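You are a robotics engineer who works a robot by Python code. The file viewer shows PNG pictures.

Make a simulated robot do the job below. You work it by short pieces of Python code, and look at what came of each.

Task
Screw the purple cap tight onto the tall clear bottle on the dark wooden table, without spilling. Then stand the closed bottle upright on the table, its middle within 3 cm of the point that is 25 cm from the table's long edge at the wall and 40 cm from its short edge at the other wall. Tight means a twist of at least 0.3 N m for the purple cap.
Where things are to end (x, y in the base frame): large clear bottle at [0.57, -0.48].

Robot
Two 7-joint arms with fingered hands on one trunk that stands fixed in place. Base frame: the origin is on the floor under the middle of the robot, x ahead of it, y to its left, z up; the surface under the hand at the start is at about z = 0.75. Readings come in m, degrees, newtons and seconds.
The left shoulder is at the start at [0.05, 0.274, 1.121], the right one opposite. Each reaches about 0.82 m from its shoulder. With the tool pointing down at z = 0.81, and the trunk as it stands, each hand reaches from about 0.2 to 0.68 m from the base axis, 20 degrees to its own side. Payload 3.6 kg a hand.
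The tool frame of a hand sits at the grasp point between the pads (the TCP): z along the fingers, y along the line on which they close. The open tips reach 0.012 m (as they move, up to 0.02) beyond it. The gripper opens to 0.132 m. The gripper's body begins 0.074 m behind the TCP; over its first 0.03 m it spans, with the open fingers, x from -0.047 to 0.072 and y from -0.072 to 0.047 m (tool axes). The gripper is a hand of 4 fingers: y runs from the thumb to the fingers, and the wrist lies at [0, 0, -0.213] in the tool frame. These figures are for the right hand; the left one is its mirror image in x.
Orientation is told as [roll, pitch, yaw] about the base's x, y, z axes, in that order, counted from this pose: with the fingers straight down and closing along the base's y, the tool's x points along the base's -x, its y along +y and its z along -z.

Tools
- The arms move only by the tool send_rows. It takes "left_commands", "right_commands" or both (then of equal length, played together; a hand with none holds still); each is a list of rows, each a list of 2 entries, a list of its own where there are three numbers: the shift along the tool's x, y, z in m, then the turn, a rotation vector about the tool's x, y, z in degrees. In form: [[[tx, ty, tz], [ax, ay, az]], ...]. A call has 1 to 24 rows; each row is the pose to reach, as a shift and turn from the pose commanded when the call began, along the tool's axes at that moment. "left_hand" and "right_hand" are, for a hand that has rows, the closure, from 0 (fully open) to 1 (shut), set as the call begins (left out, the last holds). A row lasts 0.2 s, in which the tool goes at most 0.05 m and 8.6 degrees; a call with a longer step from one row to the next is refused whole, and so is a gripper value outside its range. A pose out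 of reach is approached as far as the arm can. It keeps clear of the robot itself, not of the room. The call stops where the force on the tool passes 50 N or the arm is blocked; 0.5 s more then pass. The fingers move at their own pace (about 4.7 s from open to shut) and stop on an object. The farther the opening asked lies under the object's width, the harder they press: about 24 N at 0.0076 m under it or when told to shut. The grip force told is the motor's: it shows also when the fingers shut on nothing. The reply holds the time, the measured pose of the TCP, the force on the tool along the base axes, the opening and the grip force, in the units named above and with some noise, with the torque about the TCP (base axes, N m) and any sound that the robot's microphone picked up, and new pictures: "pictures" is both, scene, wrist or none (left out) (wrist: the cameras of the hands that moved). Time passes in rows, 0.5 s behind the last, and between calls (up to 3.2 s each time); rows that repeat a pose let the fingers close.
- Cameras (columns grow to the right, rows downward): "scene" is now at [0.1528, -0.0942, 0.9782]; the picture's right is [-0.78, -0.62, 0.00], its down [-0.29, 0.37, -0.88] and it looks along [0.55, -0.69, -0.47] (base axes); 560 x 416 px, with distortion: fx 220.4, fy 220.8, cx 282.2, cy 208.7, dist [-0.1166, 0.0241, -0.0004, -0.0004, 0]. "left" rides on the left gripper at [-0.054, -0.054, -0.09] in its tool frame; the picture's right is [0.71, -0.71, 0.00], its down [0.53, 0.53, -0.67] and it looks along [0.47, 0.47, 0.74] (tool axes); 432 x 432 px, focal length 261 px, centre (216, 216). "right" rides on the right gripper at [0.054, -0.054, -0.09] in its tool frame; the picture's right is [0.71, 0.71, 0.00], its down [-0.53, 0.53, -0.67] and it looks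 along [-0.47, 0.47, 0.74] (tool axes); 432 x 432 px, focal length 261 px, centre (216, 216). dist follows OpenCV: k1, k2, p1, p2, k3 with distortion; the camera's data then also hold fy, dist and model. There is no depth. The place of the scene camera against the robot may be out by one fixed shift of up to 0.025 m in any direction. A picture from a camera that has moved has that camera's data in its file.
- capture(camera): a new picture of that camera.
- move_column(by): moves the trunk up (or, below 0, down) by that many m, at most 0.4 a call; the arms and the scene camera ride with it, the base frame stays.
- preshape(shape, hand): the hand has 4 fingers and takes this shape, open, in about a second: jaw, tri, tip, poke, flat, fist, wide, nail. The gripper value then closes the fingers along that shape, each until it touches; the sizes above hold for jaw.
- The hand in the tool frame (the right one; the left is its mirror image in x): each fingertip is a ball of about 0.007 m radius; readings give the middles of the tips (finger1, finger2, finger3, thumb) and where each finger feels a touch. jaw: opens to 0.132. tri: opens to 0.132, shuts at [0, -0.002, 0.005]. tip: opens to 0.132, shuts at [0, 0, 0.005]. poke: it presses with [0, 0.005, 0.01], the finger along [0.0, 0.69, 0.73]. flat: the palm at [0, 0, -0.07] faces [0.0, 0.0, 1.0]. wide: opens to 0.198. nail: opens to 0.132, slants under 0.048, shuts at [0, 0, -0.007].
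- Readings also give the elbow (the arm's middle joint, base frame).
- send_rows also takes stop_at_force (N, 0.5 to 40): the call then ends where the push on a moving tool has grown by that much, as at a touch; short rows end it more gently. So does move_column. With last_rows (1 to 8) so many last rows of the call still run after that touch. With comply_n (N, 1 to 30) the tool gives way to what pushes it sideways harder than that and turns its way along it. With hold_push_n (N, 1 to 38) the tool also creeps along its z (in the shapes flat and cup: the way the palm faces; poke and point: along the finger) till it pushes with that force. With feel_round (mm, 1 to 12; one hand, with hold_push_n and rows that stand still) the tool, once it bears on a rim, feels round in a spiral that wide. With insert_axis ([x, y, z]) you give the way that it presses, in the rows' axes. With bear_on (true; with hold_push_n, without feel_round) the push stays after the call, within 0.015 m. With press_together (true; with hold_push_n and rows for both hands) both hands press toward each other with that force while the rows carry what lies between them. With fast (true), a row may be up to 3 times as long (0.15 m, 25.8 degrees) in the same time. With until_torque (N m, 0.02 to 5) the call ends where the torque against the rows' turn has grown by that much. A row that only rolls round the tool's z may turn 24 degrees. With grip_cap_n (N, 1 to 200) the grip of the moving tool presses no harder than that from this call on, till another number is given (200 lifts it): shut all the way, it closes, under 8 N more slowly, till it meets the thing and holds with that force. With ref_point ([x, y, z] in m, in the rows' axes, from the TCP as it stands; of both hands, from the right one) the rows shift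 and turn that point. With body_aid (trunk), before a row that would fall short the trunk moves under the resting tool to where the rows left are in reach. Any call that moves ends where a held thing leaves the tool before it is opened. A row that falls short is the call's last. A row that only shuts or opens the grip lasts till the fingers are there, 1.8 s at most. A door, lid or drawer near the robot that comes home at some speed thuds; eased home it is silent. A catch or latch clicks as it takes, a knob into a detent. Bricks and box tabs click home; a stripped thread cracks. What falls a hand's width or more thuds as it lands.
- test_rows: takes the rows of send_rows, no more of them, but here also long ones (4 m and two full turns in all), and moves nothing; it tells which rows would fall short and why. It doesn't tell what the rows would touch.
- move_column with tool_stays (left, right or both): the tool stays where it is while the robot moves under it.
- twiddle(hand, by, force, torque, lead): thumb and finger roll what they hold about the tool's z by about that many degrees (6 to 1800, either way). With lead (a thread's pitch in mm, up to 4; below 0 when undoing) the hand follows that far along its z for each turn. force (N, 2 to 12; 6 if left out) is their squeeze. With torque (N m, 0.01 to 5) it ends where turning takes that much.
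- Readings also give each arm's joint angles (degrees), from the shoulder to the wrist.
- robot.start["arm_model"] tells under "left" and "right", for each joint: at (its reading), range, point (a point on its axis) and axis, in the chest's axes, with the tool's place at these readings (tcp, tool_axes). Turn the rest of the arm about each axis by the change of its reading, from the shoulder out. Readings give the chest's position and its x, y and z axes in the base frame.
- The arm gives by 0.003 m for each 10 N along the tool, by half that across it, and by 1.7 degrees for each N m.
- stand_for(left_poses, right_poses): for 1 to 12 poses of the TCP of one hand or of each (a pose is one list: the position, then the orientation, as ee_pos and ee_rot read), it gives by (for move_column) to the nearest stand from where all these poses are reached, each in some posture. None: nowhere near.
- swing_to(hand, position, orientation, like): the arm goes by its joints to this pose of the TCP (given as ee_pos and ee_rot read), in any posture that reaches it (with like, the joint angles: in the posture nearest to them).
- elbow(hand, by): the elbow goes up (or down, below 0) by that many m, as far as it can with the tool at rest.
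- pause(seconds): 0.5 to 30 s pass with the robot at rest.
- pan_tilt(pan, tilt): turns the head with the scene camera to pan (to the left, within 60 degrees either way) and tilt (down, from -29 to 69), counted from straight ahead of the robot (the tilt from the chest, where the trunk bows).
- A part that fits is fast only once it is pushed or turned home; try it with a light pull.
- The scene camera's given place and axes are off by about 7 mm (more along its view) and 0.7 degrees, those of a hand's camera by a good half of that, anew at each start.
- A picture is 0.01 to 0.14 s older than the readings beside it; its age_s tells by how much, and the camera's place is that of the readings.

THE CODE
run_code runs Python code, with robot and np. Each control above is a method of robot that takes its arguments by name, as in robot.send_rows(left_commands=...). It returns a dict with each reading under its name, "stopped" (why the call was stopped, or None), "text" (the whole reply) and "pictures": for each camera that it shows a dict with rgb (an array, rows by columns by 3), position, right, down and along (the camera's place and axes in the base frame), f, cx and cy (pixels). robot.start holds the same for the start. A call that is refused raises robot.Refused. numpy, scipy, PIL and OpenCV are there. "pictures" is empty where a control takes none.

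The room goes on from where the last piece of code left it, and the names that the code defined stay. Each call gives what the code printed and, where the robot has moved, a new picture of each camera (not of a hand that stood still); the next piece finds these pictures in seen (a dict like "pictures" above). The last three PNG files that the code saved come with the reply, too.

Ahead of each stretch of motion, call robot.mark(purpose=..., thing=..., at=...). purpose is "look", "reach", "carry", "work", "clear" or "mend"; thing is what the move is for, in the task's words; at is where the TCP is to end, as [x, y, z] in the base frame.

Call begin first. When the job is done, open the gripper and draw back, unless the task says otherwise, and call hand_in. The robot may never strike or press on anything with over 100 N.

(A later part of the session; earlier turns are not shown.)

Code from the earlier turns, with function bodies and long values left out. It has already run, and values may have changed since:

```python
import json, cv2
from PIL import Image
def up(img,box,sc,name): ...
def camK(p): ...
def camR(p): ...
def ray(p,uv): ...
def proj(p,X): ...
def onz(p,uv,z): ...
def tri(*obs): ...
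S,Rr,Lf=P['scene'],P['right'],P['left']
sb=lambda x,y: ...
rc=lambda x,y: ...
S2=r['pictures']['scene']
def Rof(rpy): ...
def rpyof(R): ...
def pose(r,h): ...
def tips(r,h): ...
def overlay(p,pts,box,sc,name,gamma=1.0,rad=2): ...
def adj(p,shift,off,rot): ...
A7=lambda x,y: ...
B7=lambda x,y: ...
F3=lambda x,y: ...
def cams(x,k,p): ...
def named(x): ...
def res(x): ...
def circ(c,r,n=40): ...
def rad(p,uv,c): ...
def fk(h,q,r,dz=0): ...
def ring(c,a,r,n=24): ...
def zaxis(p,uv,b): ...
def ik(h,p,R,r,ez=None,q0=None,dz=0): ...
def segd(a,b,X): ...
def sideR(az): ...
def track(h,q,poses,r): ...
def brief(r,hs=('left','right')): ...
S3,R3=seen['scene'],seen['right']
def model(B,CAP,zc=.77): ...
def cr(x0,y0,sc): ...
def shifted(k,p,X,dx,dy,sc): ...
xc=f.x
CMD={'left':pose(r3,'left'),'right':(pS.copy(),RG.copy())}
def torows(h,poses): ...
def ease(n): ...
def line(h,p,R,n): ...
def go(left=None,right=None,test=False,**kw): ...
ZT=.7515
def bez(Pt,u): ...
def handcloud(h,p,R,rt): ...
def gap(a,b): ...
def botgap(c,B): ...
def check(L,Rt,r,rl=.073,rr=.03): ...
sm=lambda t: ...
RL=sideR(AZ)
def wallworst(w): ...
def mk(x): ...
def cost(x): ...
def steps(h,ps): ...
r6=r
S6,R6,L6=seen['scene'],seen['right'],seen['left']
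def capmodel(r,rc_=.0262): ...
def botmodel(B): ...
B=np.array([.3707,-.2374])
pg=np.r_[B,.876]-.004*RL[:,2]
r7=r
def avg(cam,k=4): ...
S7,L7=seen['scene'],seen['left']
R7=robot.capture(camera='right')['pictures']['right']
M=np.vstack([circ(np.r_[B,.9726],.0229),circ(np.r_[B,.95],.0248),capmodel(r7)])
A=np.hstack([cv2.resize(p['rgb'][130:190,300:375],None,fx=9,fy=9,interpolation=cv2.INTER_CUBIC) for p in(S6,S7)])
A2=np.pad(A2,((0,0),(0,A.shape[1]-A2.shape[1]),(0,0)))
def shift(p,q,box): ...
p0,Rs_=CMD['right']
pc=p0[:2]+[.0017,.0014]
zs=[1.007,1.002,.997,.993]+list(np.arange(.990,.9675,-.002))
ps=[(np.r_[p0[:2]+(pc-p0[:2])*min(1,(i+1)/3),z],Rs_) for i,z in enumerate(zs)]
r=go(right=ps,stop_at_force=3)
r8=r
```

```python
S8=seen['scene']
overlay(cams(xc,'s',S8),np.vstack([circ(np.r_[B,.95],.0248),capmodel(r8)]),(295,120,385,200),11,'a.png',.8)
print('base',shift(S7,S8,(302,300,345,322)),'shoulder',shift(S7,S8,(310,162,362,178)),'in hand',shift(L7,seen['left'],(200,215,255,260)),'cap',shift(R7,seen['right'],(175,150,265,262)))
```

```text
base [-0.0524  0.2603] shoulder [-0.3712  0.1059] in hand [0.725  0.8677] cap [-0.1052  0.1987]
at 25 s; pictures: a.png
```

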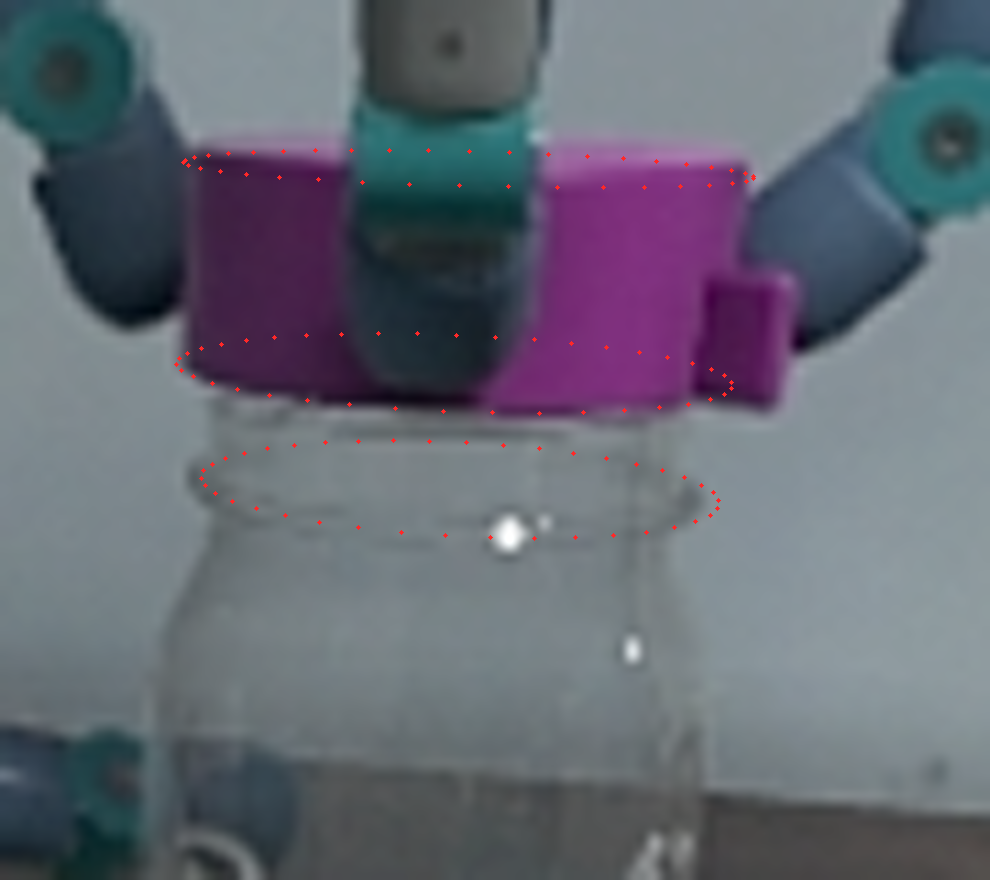

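```python
robot.mark(purpose="work",thing="purple cap",at=[.3715,-.2353,.972])
def screw(st,tq,push=4):
    r=robot.send_rows(right_commands=[[[0,0,0],[0,0,float(a)]] for a in np.cumsum(st)],hold_push_n=push,until_torque=tq)
    CMD['right']=pose(r,'right');return r
st=[4,9,14]+[18]*11+[15,12,10]+[9]*7
print(sum(st),len(st))
r=screw(st,.3);print(r['text']);r9=r
```

```text
325 24
time: 30.8
left_ee_pos: [0.3706, -0.2333, 0.8744]
left_ee_rot: [-90.1, 45.1, -1.7]
left_contact_force: [2.4, 0.2, 1.3]
left_moment: [0.07, 0.03, -0.06]
left_opening: 0.0732
left_grasp_force: 24.1
left_shape: jaw
left_fingertips: [[-0.0427, -0.0001, 0.0051], [-0.0001, 0.0425, 0.0043], [0.0426, 0.0002, 0.0048], [0.0007, -0.0451, 0.0057]]
left_touch: [[-0.0407, 0.0022, 0.0049], [-0.0016, 0.0397, 0.0052], [0.04, -0.0016, 0.0048], [0.0013, -0.042, 0.0039]]
left_joint angles: [49.1, 5.3, -62.3, 79.7, -55.9, 19.4, -35.7]
left_elbow: [0.2726, 0.2497, 0.8792]
right_ee_pos: [0.3716, -0.2354, 0.973]
right_ee_rot: [0.0, -0.2, 170.9]
right_contact_force: [-2.3, -1.0, 1.2]
right_moment: [0.0, 0.02, 0.05]
right_opening: 0.0461
right_grasp_force: 24.4
right_shape: jaw
right_fingertips: [[0.0286, 0.0001, 0.005], [-0.0001, 0.0299, 0.0049], [-0.029, 0.0001, 0.0048], [0.0002, -0.0287, 0.0054]]
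right_touch: [[0.026, 0.0013, 0.0035], [0.0001, 0.0267, 0.0055], [-0.0264, -0.001, 0.0044], [0.0001, -0.0247, 0.0046]]
right_joint angles: [136.7, 66.7, -128.0, 124.0, 120.9, -59.1, 158.5]
right_elbow: [0.2202, -0.441, 1.3235]
right joints allow a turn about the tool's z of: [20.0, -340.0]
trunk travel left (down, up): [-0.369, 0.307]
chest position: [0.0114, -0.0001, 1.0928]
chest axes: [[0.9986, 0.0, -0.0529], [0.0, 1.0, 0.0001], [0.0529, -0.0001, 0.9986]]
head pan, tilt: [-30.1, 22.0]
at 31 s; pictures: scene, right
```

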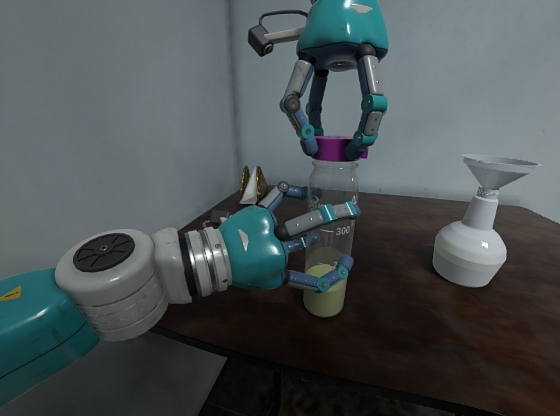

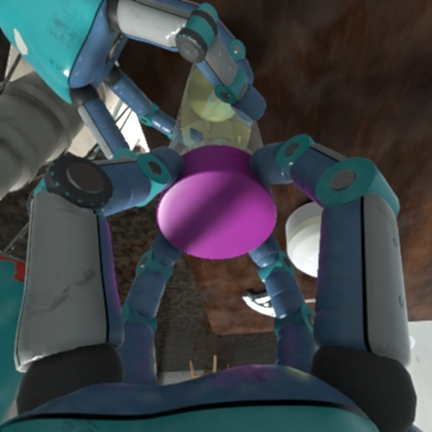

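```python
S9=seen['scene'];print('label shift',shift(S8,S9,(333,226,354,238)))
Z=[[[0,0,0],[0,0,0]]]
r=robot.send_rows(right_commands=Z,right_hand=.38);brief(r,['right'])
assert r['right_opening']>.076
st=[8,16]+[23]*11+[15,8];print(sum(st))
r=robot.send_rows(right_commands=[[[0,0,0],[0,0,-float(a)]] for a in np.cumsum(st)],pictures='both');brief(r,['right']);r10=r
overlay(cams(xc,'s',r['pictures']['scene']),np.vstack([circ(np.r_[B,.95],.0248),capmodel(r)]),(275,110,405,200),8,'a.png',.8)
```

```text
label shift [-0.2052 -0.3412]
t 32.5 stopped None chest [0.0114, -0.0, 1.0928]
right [0.3721, -0.2353, 0.9726] [0.0, -0.1, 171.0] F [0.3, -0.7, -0.3] M [0.0, -0.04, 0.0] open 0.0809 grip 0.1 
   q [136.6, 66.7, -128.0, 124.1, 120.7, -59.0, 158.5] elbow [0.2202, -0.441, 1.3235]
300
t 36.0 stopped None chest [0.0116, -0.0005, 1.0928]
right [0.3719, -0.235, 0.9704] [0.2, -0.1, 111.4] F [0.0, 0.6, -0.4] M [0.0, 0.04, -0.03] open 0.0809 grip 0.2 
   q [107.6, 73.7, -91.5, 124.8, 109.2, -78.1, -132.3] elbow [0.2447, -0.4906, 1.2388]
at 36 s; pictures: scene, right, a.png
```

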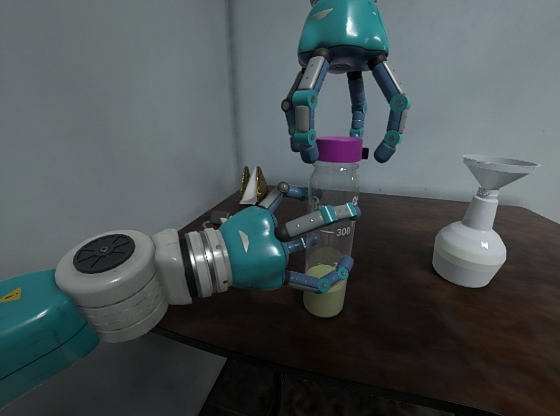

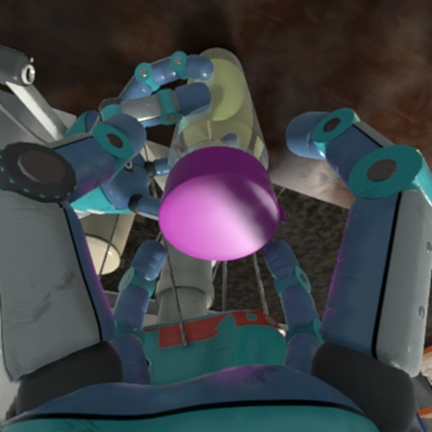

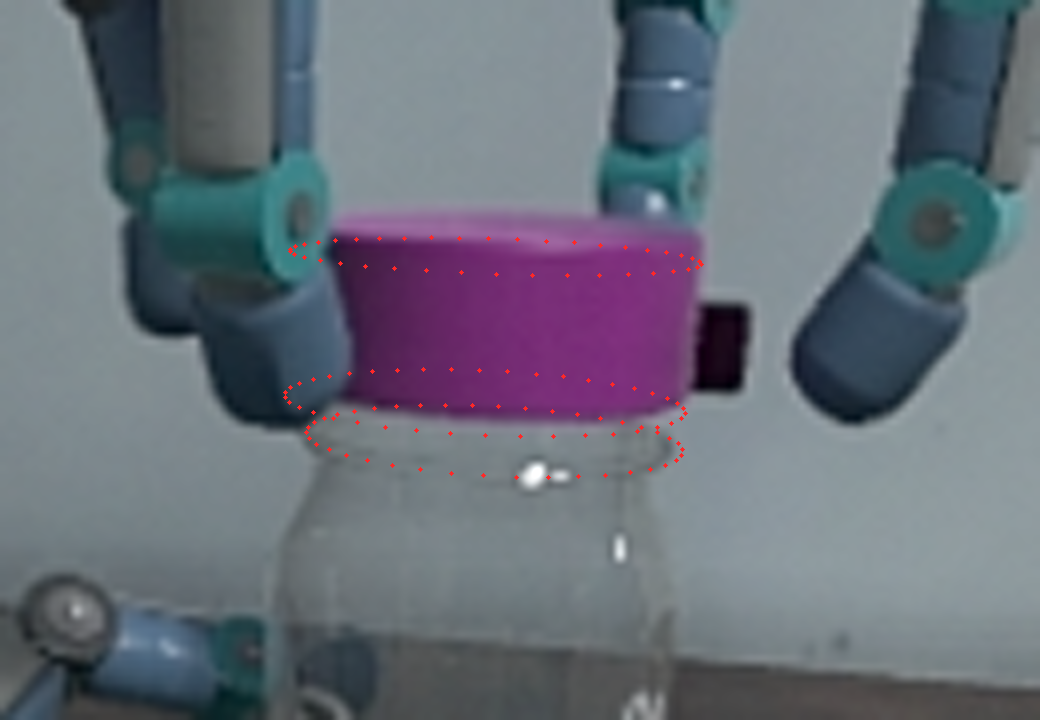

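```python
CMD['right']=pose(r10,'right');p0,Rm=CMD['right']
r=go(right=[(p0+[-.0009,-.0006,.002],Rm)]*8,right_hand=1.0);brief(r,['right']);print(r.get('right_touch'))
assert r['right_grasp_force']>15
r=screw([4,7]+[8]*22,.4);print(r['text']);r11=r
```

```text
t 38.1 stopped None chest [0.0117, -0.0004, 1.0928]
right [0.3712, -0.237, 0.9722] [0.0, -0.1, 111.1] F [1.8, 0.6, 0.8] M [0.0, -0.04, -0.02] open 0.0478 grip 23.9 
   q [107.8, 74.1, -91.3, 124.9, 109.4, -78.4, -132.2] elbow [0.2414, -0.4914, 1.236]
[[0.0263, -0.0001, 0.0047], [0.0, 0.027, 0.004], [-0.0254, 0.0002, 0.0036], [0.0004, -0.025, 0.0041]]
time: 42.0
left_ee_pos: [0.3704, -0.2325, 0.8749]
left_ee_rot: [-90.2, 44.9, -2.6]
left_contact_force: [0.9, 0.1, 0.3]
left_moment: [0.02, -0.03, 0.0]
left_opening: 0.0732
left_grasp_force: 24.5
left_shape: jaw
left_fingertips: [[-0.0427, -0.0001, 0.0051], [-0.0001, 0.0425, 0.0043], [0.0426, 0.0002, 0.0048], [-0.0004, -0.0445, 0.0048]]
left_touch: [[-0.0408, 0.0022, 0.0042], [-0.0018, 0.0402, 0.0043], [0.0395, -0.002, 0.005], [0.0018, -0.0415, 0.0044]]
left_joint angles: [49.0, 5.0, -61.9, 79.1, -55.7, 20.7, -36.4]
left_elbow: [0.2698, 0.2476, 0.8842]
right_ee_pos: [0.3715, -0.236, 0.972]
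right_ee_rot: [-0.1, 0.2, -8.3]
right_contact_force: [0.6, -0.8, 0.5]
right_moment: [0.01, -0.03, 0.03]
right_opening: 0.0478
right_grasp_force: 23.8
right_shape: jaw
right_fingertips: [[0.0292, -0.0004, 0.005], [-0.0002, 0.0293, 0.0033], [-0.0286, -0.0001, 0.0035], [0.0003, -0.0295, 0.0042]]
right_touch: [[0.0263, 0.0007, 0.0044], [-0.0013, 0.0257, 0.0039], [-0.0262, -0.0004, 0.0038], [-0.0002, -0.0249, 0.0043]]
right_joint angles: [111.0, 73.8, -95.6, 125.0, 110.0, -76.3, -13.3]
right_elbow: [0.2378, -0.4893, 1.2441]
right joints allow a turn about the tool's z of: [190.0, -160.0]
trunk travel left (down, up): [-0.37, 0.306]
chest position: [0.0116, -0.0004, 1.0927]
chest axes: [[0.9986, 0.0, -0.0526], [0.0, 1.0, 0.0], [0.0526, 0.0, 0.9986]]
head pan, tilt: [-30.1, 22.0]
stopped in row 17 (right hand): the torque grew by the amount asked; the commanded pose is now the measured one
at 42 s; pictures: scene, right
```

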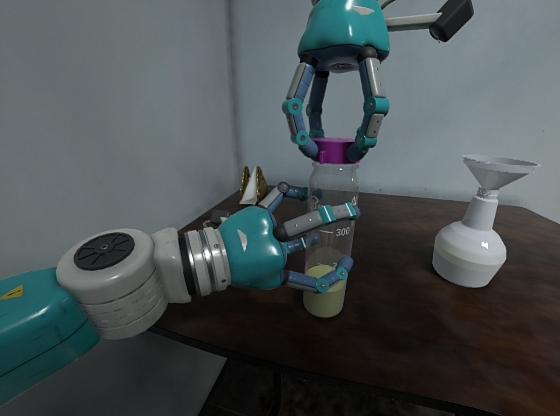

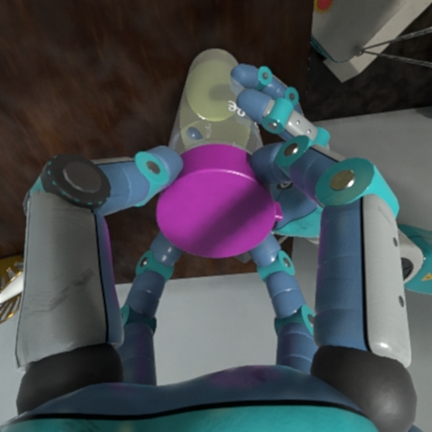

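```python
S11=seen['scene'];L11=robot.capture(camera='left')['pictures']['left']
print('label scene',shift(S9,S11,(333,226,354,238)),'left cam',shift(L7,L11,(200,215,255,260)))
A=np.hstack([cv2.resize(p['rgb'][122:190,303:375],None,fx=7,fy=7,interpolation=cv2.INTER_CUBIC) for p in(S8,S9,S11)])
Image.fromarray(np.clip(A*1.6,0,255).astype(np.uint8)).save('a.png')
Image.fromarray(np.hstack([L7['rgb'],L11['rgb']])).resize((1512,756),Image.BICUBIC).save('b.png')
for p in(S8,S9,S11):
    c=p['rgb'][125:170,322:352].astype(float);m=(c[...,0]+c[...,2])/2-c[...,1]
    print(np.round(m[:,24]).astype(int))
```

```text
label scene [-0.2151  0.9199] left cam [0.6222 0.9299]
[-2 -2 -2 -2 -2 -1  4 21 42 56 62 64 66 66 66 65 64 64 65 66 66 67 68 68
 68 68 70 69 69 70 68 57 35 12  0 -2 -2 -2 -2 -2 -2 -2 -2 -2 -1]
[-4 -3 -3 -2 -2 -2 -2 -2 -2  0  6 18 26 28 23 20 19 18 19 18 16 13 10  8
  6  4  4  5  6  8 10 13 16 18 18 14  6  0 -2 -3 -3 -2 -2 -2 -2]
[-2 -2 -2 -2 -2 -2 -2 -3 -2 -2 -2  2 10 22 31 31 28 24 23 24 24 24 23 22
 21 20 18 18 17 18 18 19 20 20 22 22 22 20 12  4 -1 -2 -2 -2 -2]
at 42 s; pictures: a.png, b.png
```

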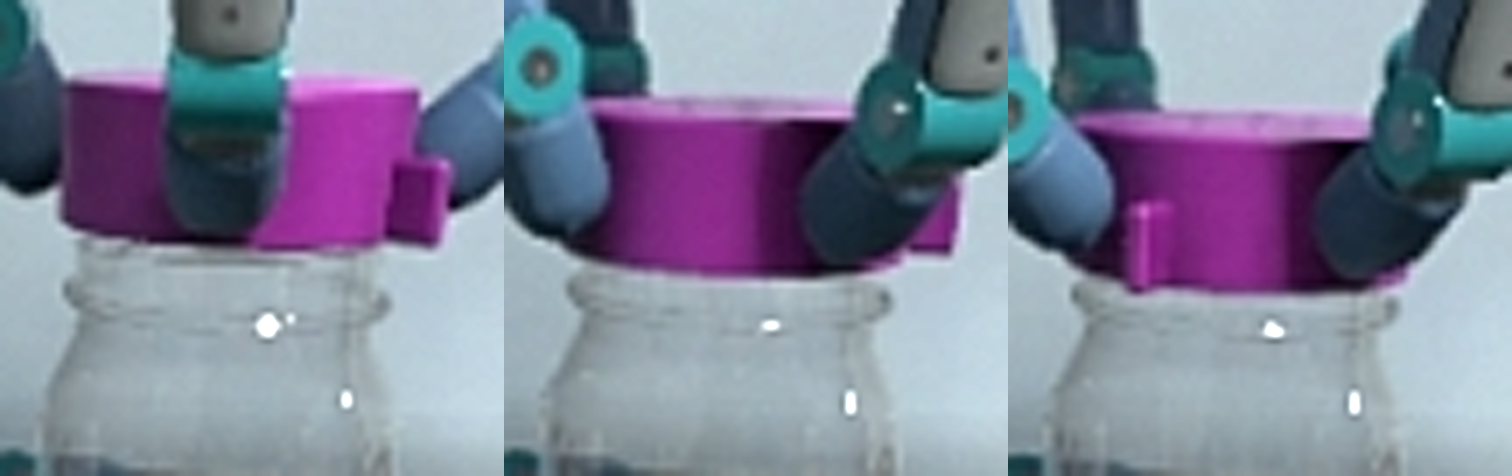

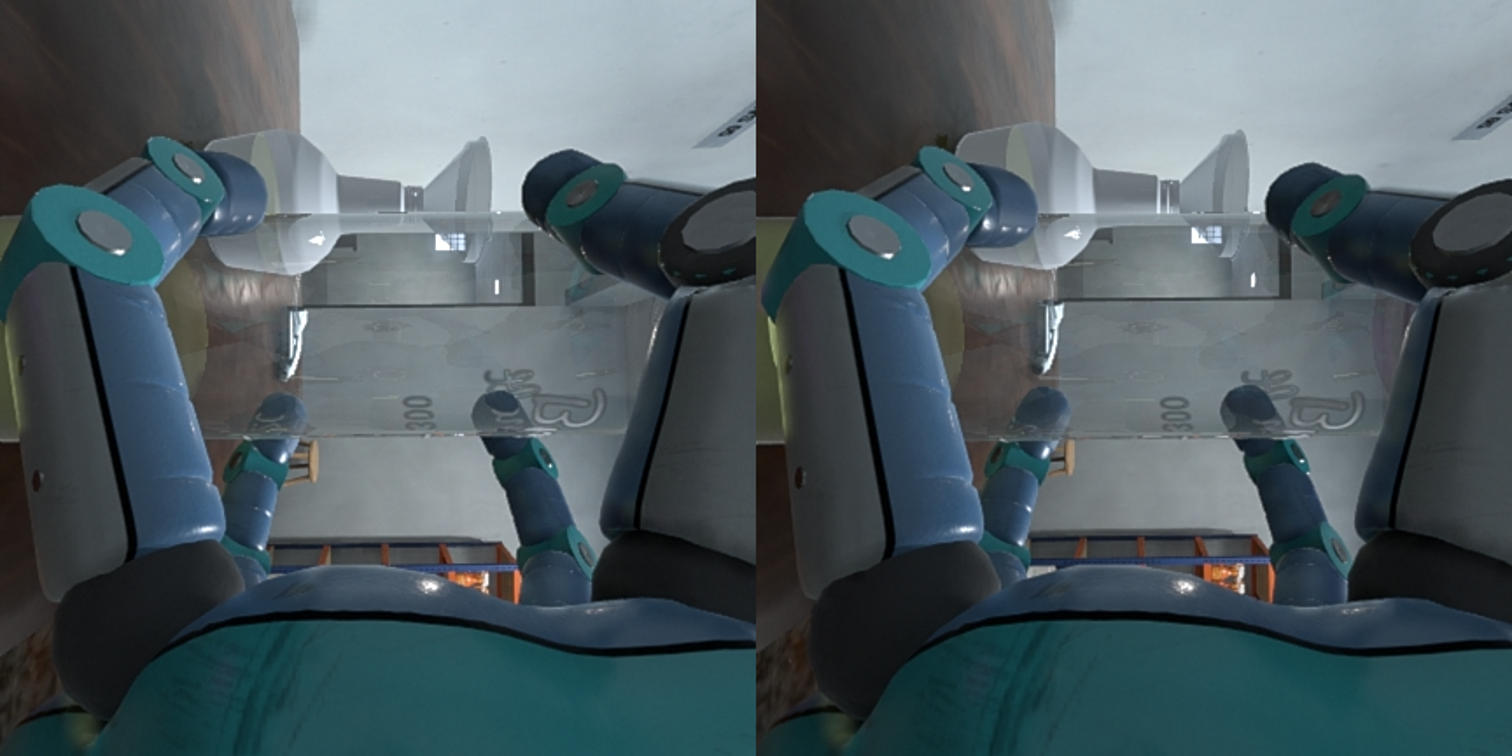

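```python
r=screw([.8]*14,.47,push=3);print(r['text']);r12=r
```

```text
time: 44.6
left_ee_pos: [0.3712, -0.2323, 0.8745]
left_ee_rot: [-89.9, 45.0, -3.6]
left_contact_force: [0.2, 0.3, -0.5]
left_moment: [0.02, 0.02, -0.27]
left_opening: 0.0732
left_grasp_force: 23.5
left_shape: jaw
left_fingertips: [[-0.0427, -0.0001, 0.0051], [-0.0001, 0.0425, 0.0043], [0.0426, 0.0002, 0.0048], [-0.0004, -0.0445, 0.0048]]
left_touch: [[-0.0414, 0.0021, 0.0052], [-0.0017, 0.0402, 0.005], [0.04, -0.0024, 0.0044], [0.0014, -0.0424, 0.0047]]
left_joint angles: [49.2, 4.8, -61.2, 78.1, -55.0, 22.9, -37.0]
left_elbow: [0.2684, 0.2459, 0.8848]
right_ee_pos: [0.3716, -0.2355, 0.972]
right_ee_rot: [-0.1, 0.2, -11.5]
right_contact_force: [-0.2, -0.7, 1.6]
right_moment: [0.01, 0.02, 0.31]
right_opening: 0.0478
right_grasp_force: 23.7
right_shape: jaw
right_fingertips: [[0.0292, -0.0004, 0.005], [-0.0002, 0.0293, 0.0033], [-0.0286, -0.0001, 0.0035], [0.0003, -0.0295, 0.0042]]
right_touch: [[0.0261, 0.0006, 0.0051], [0.0007, 0.0262, 0.0042], [-0.0254, -0.0012, 0.0034], [0.0002, -0.0251, 0.0038]]
right_joint angles: [111.0, 73.7, -95.6, 125.0, 110.0, -76.2, -10.0]
right_elbow: [0.2378, -0.4893, 1.2441]
right joints allow a turn about the tool's z of: [200.0, -160.0]
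trunk travel left (down, up): [-0.37, 0.306]
chest position: [0.0116, -0.0004, 1.0927]
chest axes: [[0.9986, 0.0, -0.0526], [0.0, 1.0, 0.0], [0.0526, 0.0, 0.9986]]
head pan, tilt: [-30.1, 22.0]
stopped in row 7 (right hand): the torque grew by the amount asked; the commanded pose is now the measured one
at 45 s; pictures: scene, right
```

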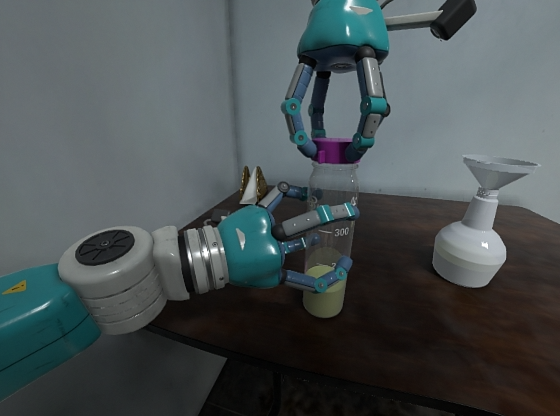

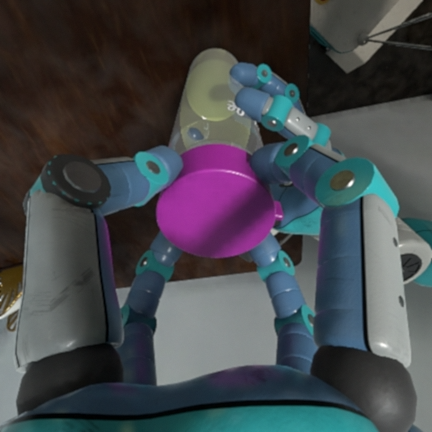

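```python
def edgepts(p,segs,half=5):
    im=cv2.GaussianBlur(p['rgb'].astype(np.float32),(0,0),.7)[...,2];o=[]
    from scipy.ndimage import map_coordinates as mc
    for a,b in segs:
        a,b=np.array(a,float),np.array(b,float);d=(b-a)/np.linalg.norm(b-a);nn=np.array([-d[1],d[0]])
        for t in np.linspace(0,1,12):
            c=a+(b-a)*t;k=np.arange(-half,half,.1);q=c+np.outer(k,nn);g=np.abs(np.gradient(mc(im,[q[:,1],q[:,0]],order=3)))
            o.append(onz(p,q[g.argmax()],ZT)[:2])
    return np.array(o)
def fitl(Q):
    c=Q.mean(0);nn=np.linalg.svd(Q-c)[2][1];nn*=np.sign(nn@c);return nn,nn@c,((Q-c)@nn).std()
TG=np.array([.57,-.48])
for name,p,segs in[('short,hand',cams(xc,'r',Rr),[((100,262),(112,262)),((146,262),(250,262))]),
  ('short,S3',cams(xc,'s',S3),[((100,285),(160,244)),((160,244),(230,196))]),('short,S',cams(xc,'s',S),[((10,274),(70,229)),((70,229),(130,184))]),('short,S2',cams(xc,'s',S2),[((170,409),(230,360))]),
  ('long,S',cams(xc,'s',S),[((248,162),(345,160))]),('long,S2',cams(xc,'s',S2),[((272,352),(310,355)),((368,360),(480,365))]),('long,S3',cams(xc,'s',S3),[((275,186),(305,188)),((366,193),(462,201))])]:
    nn,d,e=fitl(edgepts(p,segs));print(name,nn,round(d,3),round(e,4),'target from edge',round(d-nn@TG,3))
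```

```text
short,hand [0.706  0.7082] 0.448 0.0002 target from edge 0.385
short,S3 [0.706  0.7082] 0.45 0.0003 target from edge 0.388
short,S [0.7071 0.7072] 0.45 0.0003 target from edge 0.386
short,S2 [0.7067 0.7075] 0.45 0.0001 target from edge 0.387
long,S [ 0.7032 -0.711 ] 0.986 0.0018 target from edge 0.244
long,S2 [ 0.7087 -0.7056] 0.985 0.0012 target from edge 0.242
long,S3 [ 0.7068 -0.7074] 0.987 0.0017 target from edge 0.244
at 45 s; pictures: none, as the robot has not moved
```

```python
TGT=np.array([.565,-.482])
CMD['left']=pose(r12,'left');pl,Rl=CMD['left'];plb=pl-.045*Rl[:,2]
robot.mark(purpose="clear",thing="tall clear bottle",at=list(plb))
r=robot.send_rows(left_commands=Z,left_hand=0.0);brief(r)
assert r['left_opening']>.11 and not r['stopped']
CMD['left']=pose(r,'left');CMD['right']=pose(r,'right');p0,Rm=CMD['right'];Z0=p0[2];y0=r['right_ee_rot'][2]
n=18;Rp=[]
for u in sm(np.arange(1,n+1)/n)*.7+.3*np.arange(1,n+1)/n:
    p=bez([p0,p0+[0,0,.04],p0+[0,-.09,.04],np.r_[TGT+[-.06,.06],Z0+.035],np.r_[TGT,Z0+.04],np.r_[TGT,Z0+.008]],u)
    Rp.append((p,Rof([0,0,y0])))
Lp=line('left',plb,CMD['left'][1],8);Lp+=[Lp[-1]]*(n-8)
print(steps('right',Rp),min(botgap(handcloud('left',*l,.073),q[0][:2]) for l,q in zip(Lp,Rp)))
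ql=track('left',r['left_joint angles'],Lp,r);ew=fk('left',ql[-1],r)[0][3][:2].sum()
qr=track('right',r['right_joint angles'],Rp,r);print(ew,fk('right',qr[-1],r)[0][3],qr[-1])
t=go(Lp,Rp,test=True)['text'];print(t)
assert 'every row is in reach' in t and ew<.6
robot.mark(purpose="carry",thing="tall clear bottle",at=[TGT[0],TGT[1],Z0])
r=go(Lp,Rp);brief(r);print(r.get('right_touch'));r13=r
```

```text
t 46.5 stopped None chest [0.0117, -0.0004, 1.0928]
left [0.3708, -0.2328, 0.8742] [-89.9, 44.9, -3.0] F [-0.5, 0.4, 0.6] M [0.02, 0.0, 0.0] open 0.1309 grip 0.1 
   q [49.1, 4.9, -61.6, 78.6, -55.4, 21.7, -36.7] elbow [0.2694, 0.247, 0.8833]
right [0.3712, -0.2359, 0.972] [0.0, 0.1, -12.2] F [0.2, 0.8, -0.1] M [0.0, 0.02, 0.02] open 0.0478 grip 23.9 
   q [111.1, 73.9, -95.7, 125.1, 110.0, -76.1, -9.3] elbow [0.2392, -0.4884, 1.2472]
(np.float64(0.03664752916353647), np.float64(0.09999999999999999)) 0.012045268407983645
0.558264203131896 [ 0.2756 -0.4801  1.1948] [ 98.2257  67.6105 -97.7191  55.3222 111.9518 -87.4433 -72.8345]
every row is in reach
left fingertips at the last pose, as now bent (base frame): [[0.425, -0.195, 0.823], [0.322, -0.189, 0.823], [0.322, -0.189, 0.926], [0.425, -0.194, 0.927]]
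right fingertips at the last pose, as now bent (base frame): [[0.537, -0.476, 0.974], [0.571, -0.453, 0.975], [0.593, -0.488, 0.975], [0.559, -0.511, 0.975]]
t 50.6 stopped None chest [0.012, -0.0006, 1.0928]
left [0.3738, -0.1866, 0.8753] [-89.9, 44.9, -3.0] F [0.3, -0.5, 0.3] M [-0.03, -0.04, 0.0] open 0.1309 grip 0.1 
   q [47.0, 12.5, -61.1, 86.2, -54.9, 22.7, -35.4] elbow [0.2699, 0.293, 0.8782]
right [0.5653, -0.4827, 0.9779] [-0.1, 0.0, -12.2] F [0.6, -0.4, -1.3] M [-0.04, -0.02, -0.01] open 0.0478 grip 23.7 
   q [97.8, 67.9, -96.6, 55.9, 111.1, -87.7, -72.4] elbow [0.2722, -0.4823, 1.1967]
[[0.0262, 0.0005, 0.0058], [-0.0006, 0.0259, 0.0041], [-0.0262, 0.0001, 0.0038], [0.0003, -0.025, 0.0047]]
at 51 s; pictures: scene, right, left
```

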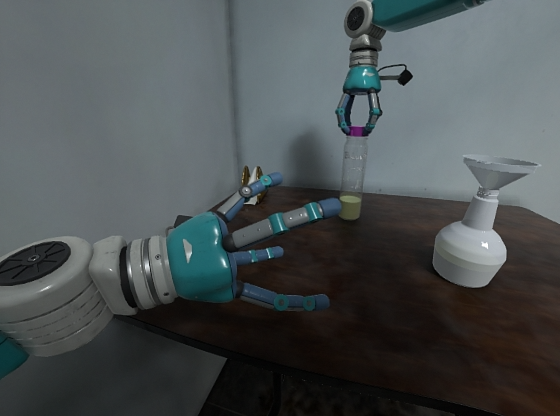

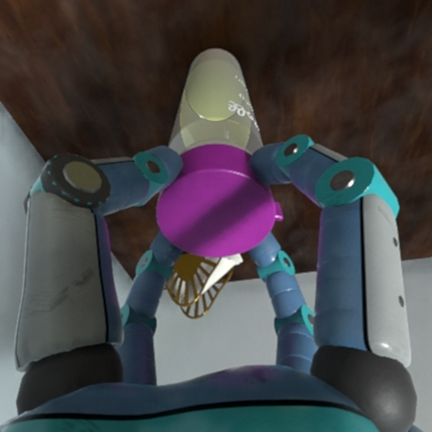

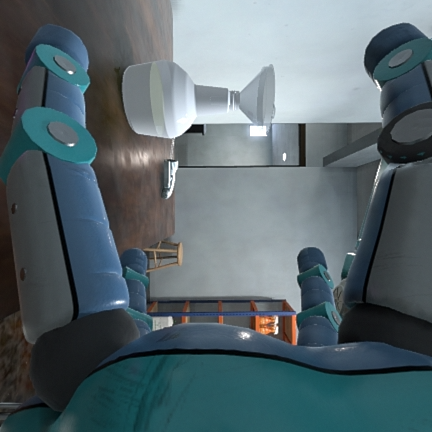

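```python
p0,Rm=CMD['right']
r=go(right=[(p0-[0,0,.0016*(i+1)],Rm) for i in range(10)],stop_at_force=3);brief(r,['right'])
assert r['stopped'] and abs(r['right_ee_pos'][2]-Z0)<.004
p0,Rm=CMD['right'];pe=p0+[-.08,.03,.11]
robot.mark(purpose="clear",thing="tall clear bottle",at=list(pe))
r=robot.send_rows(right_commands=Z,right_hand=.3);brief(r,['right'])
assert r['right_opening']>.08
ps=[(bez([p0,p0+[0,0,.06],p0+[-.01,0,.1],pe],u),Rm) for u in ease(8)]
r=go(right=ps,right_hand=0.0);print(r['text']);r14=r
```

```text
t 52.6 stopped stopped in row 7 (right hand): the force on the tool changed by as much as was asked; the commanded pose now lies on the row's line, as far along as the tool got chest [0.0119, -0.0005, 1.0928]
right [0.5662, -0.4829, 0.9703] [-0.2, -0.1, -12.3] F [0.3, -0.5, -0.3] M [0.02, -0.02, -0.04] open 0.0478 grip 23.8 
   q [97.0, 67.9, -96.3, 56.2, 110.9, -87.0, -72.1] elbow [0.2754, -0.4838, 1.1888]
t 54.1 stopped None chest [0.0119, -0.0005, 1.0928]
right [0.5657, -0.4832, 0.9699] [-0.2, 0.0, -12.3] F [-0.1, -0.1, -0.8] M [0.02, 0.01, -0.01] open 0.0895 grip 0.1 
   q [96.9, 68.0, -96.3, 56.4, 110.8, -87.0, -72.1] elbow [0.2725, -0.4818, 1.191]
time: 56.2
left_ee_pos: [0.3738, -0.1865, 0.8753]
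left_ee_rot: [-89.9, 44.9, -3.0]
left_contact_force: [0.2, -0.2, 0.1]
left_moment: [0.04, 0.0, 0.04]
left_opening: 0.1309
left_grasp_force: 0.0
left_shape: jaw
left_fingertips: [[-0.073, 0.0008, 0.0065], [-0.0007, 0.0735, 0.0047], [0.0733, 0.0002, 0.005], [0.0007, -0.0727, 0.0044]]
left_joint angles: [47.1, 12.6, -61.2, 86.3, -54.9, 22.5, -35.2]
left_elbow: [0.2717, 0.2939, 0.8793]
right_ee_pos: [0.486, -0.453, 1.0809]
right_ee_rot: [-0.3, -0.1, -12.3]
right_contact_force: [0.3, 0.8, 0.2]
right_moment: [-0.04, 0.01, 0.03]
right_opening: 0.132
right_grasp_force: 0.0
right_shape: jaw
right_fingertips: [[0.0726, -0.0002, 0.0052], [-0.0009, 0.0734, 0.0055], [-0.0738, 0.0003, 0.0044], [-0.0002, -0.0729, 0.0064]]
right_joint angles: [110.7, 82.0, -93.5, 78.8, 111.6, -98.7, -59.2]
right_elbow: [0.2054, -0.5169, 1.241]
right joints allow a turn about the tool's z of: [240.0, -110.0]
trunk travel left (down, up): [-0.37, 0.306]
chest position: [0.0126, -0.0001, 1.0914]
chest axes: [[0.9986, 0.0, -0.0533], [0.0, 1.0, 0.0001], [0.0533, -0.0001, 0.9986]]
head pan, tilt: [-30.1, 22.0]
at 56 s; pictures: scene, right
```

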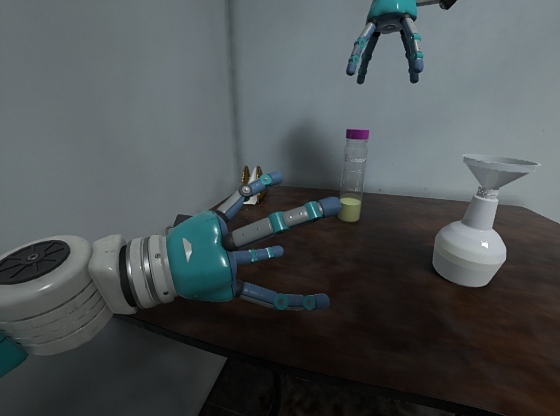

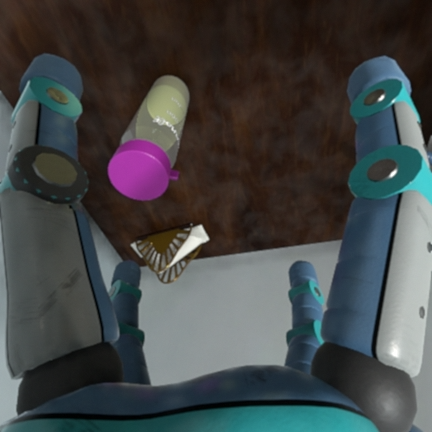

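```python
Sf,Rf=cams(xc,'s',seen['scene']),cams(xc,'r',seen['right'])
print('cap top',tri((Sf,(357,129.5)),(Rf,(138,174))),'liquid',tri((Sf,(350,201)),(Rf,(165,103))))
Bf=np.array([.566,-.483])
M=np.vstack([circ(np.r_[Bf,.799],.0275),circ(np.r_[Bf,.9755],.026),circ(np.r_[Bf,ZT],.025)])
overlay(Sf,M,(320,115,390,235),7,'a.png',.7);overlay(Rf,M,(90,60,210,215),6,'b.png',.7)
print('spray bottle shift px',shift(S3,seen['scene'],(430,150,545,290)))
```

```text
cap top (array([ 0.5667, -0.4826,  0.9734]), [0.0013, 0.0013]) liquid (array([ 0.566 , -0.4843,  0.7978]), [0.0016, 0.0016])
spray bottle shift px [ 0.0059 -0.6114]
at 56 s; pictures: a.png, b.png
```

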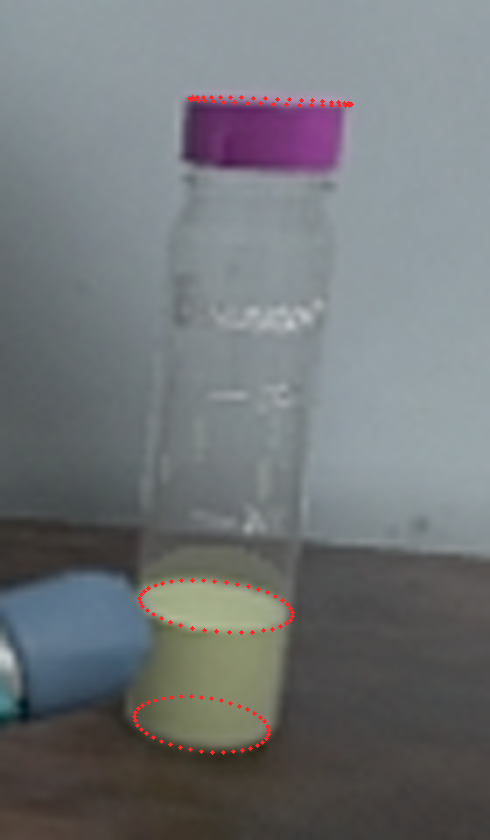

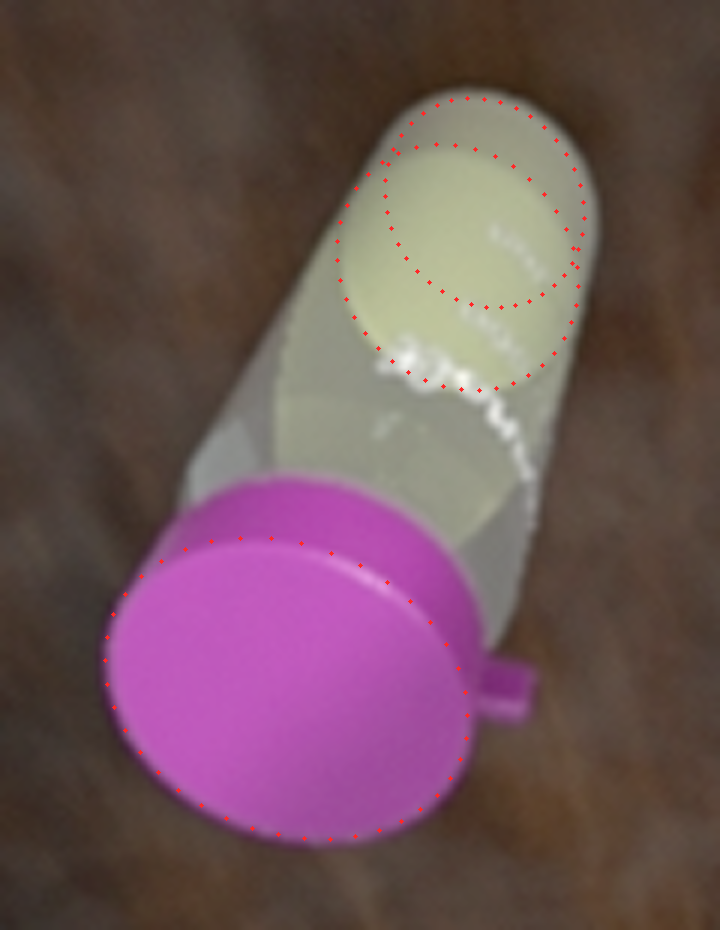

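Request:
hand_in()

```text
Handed in.
```

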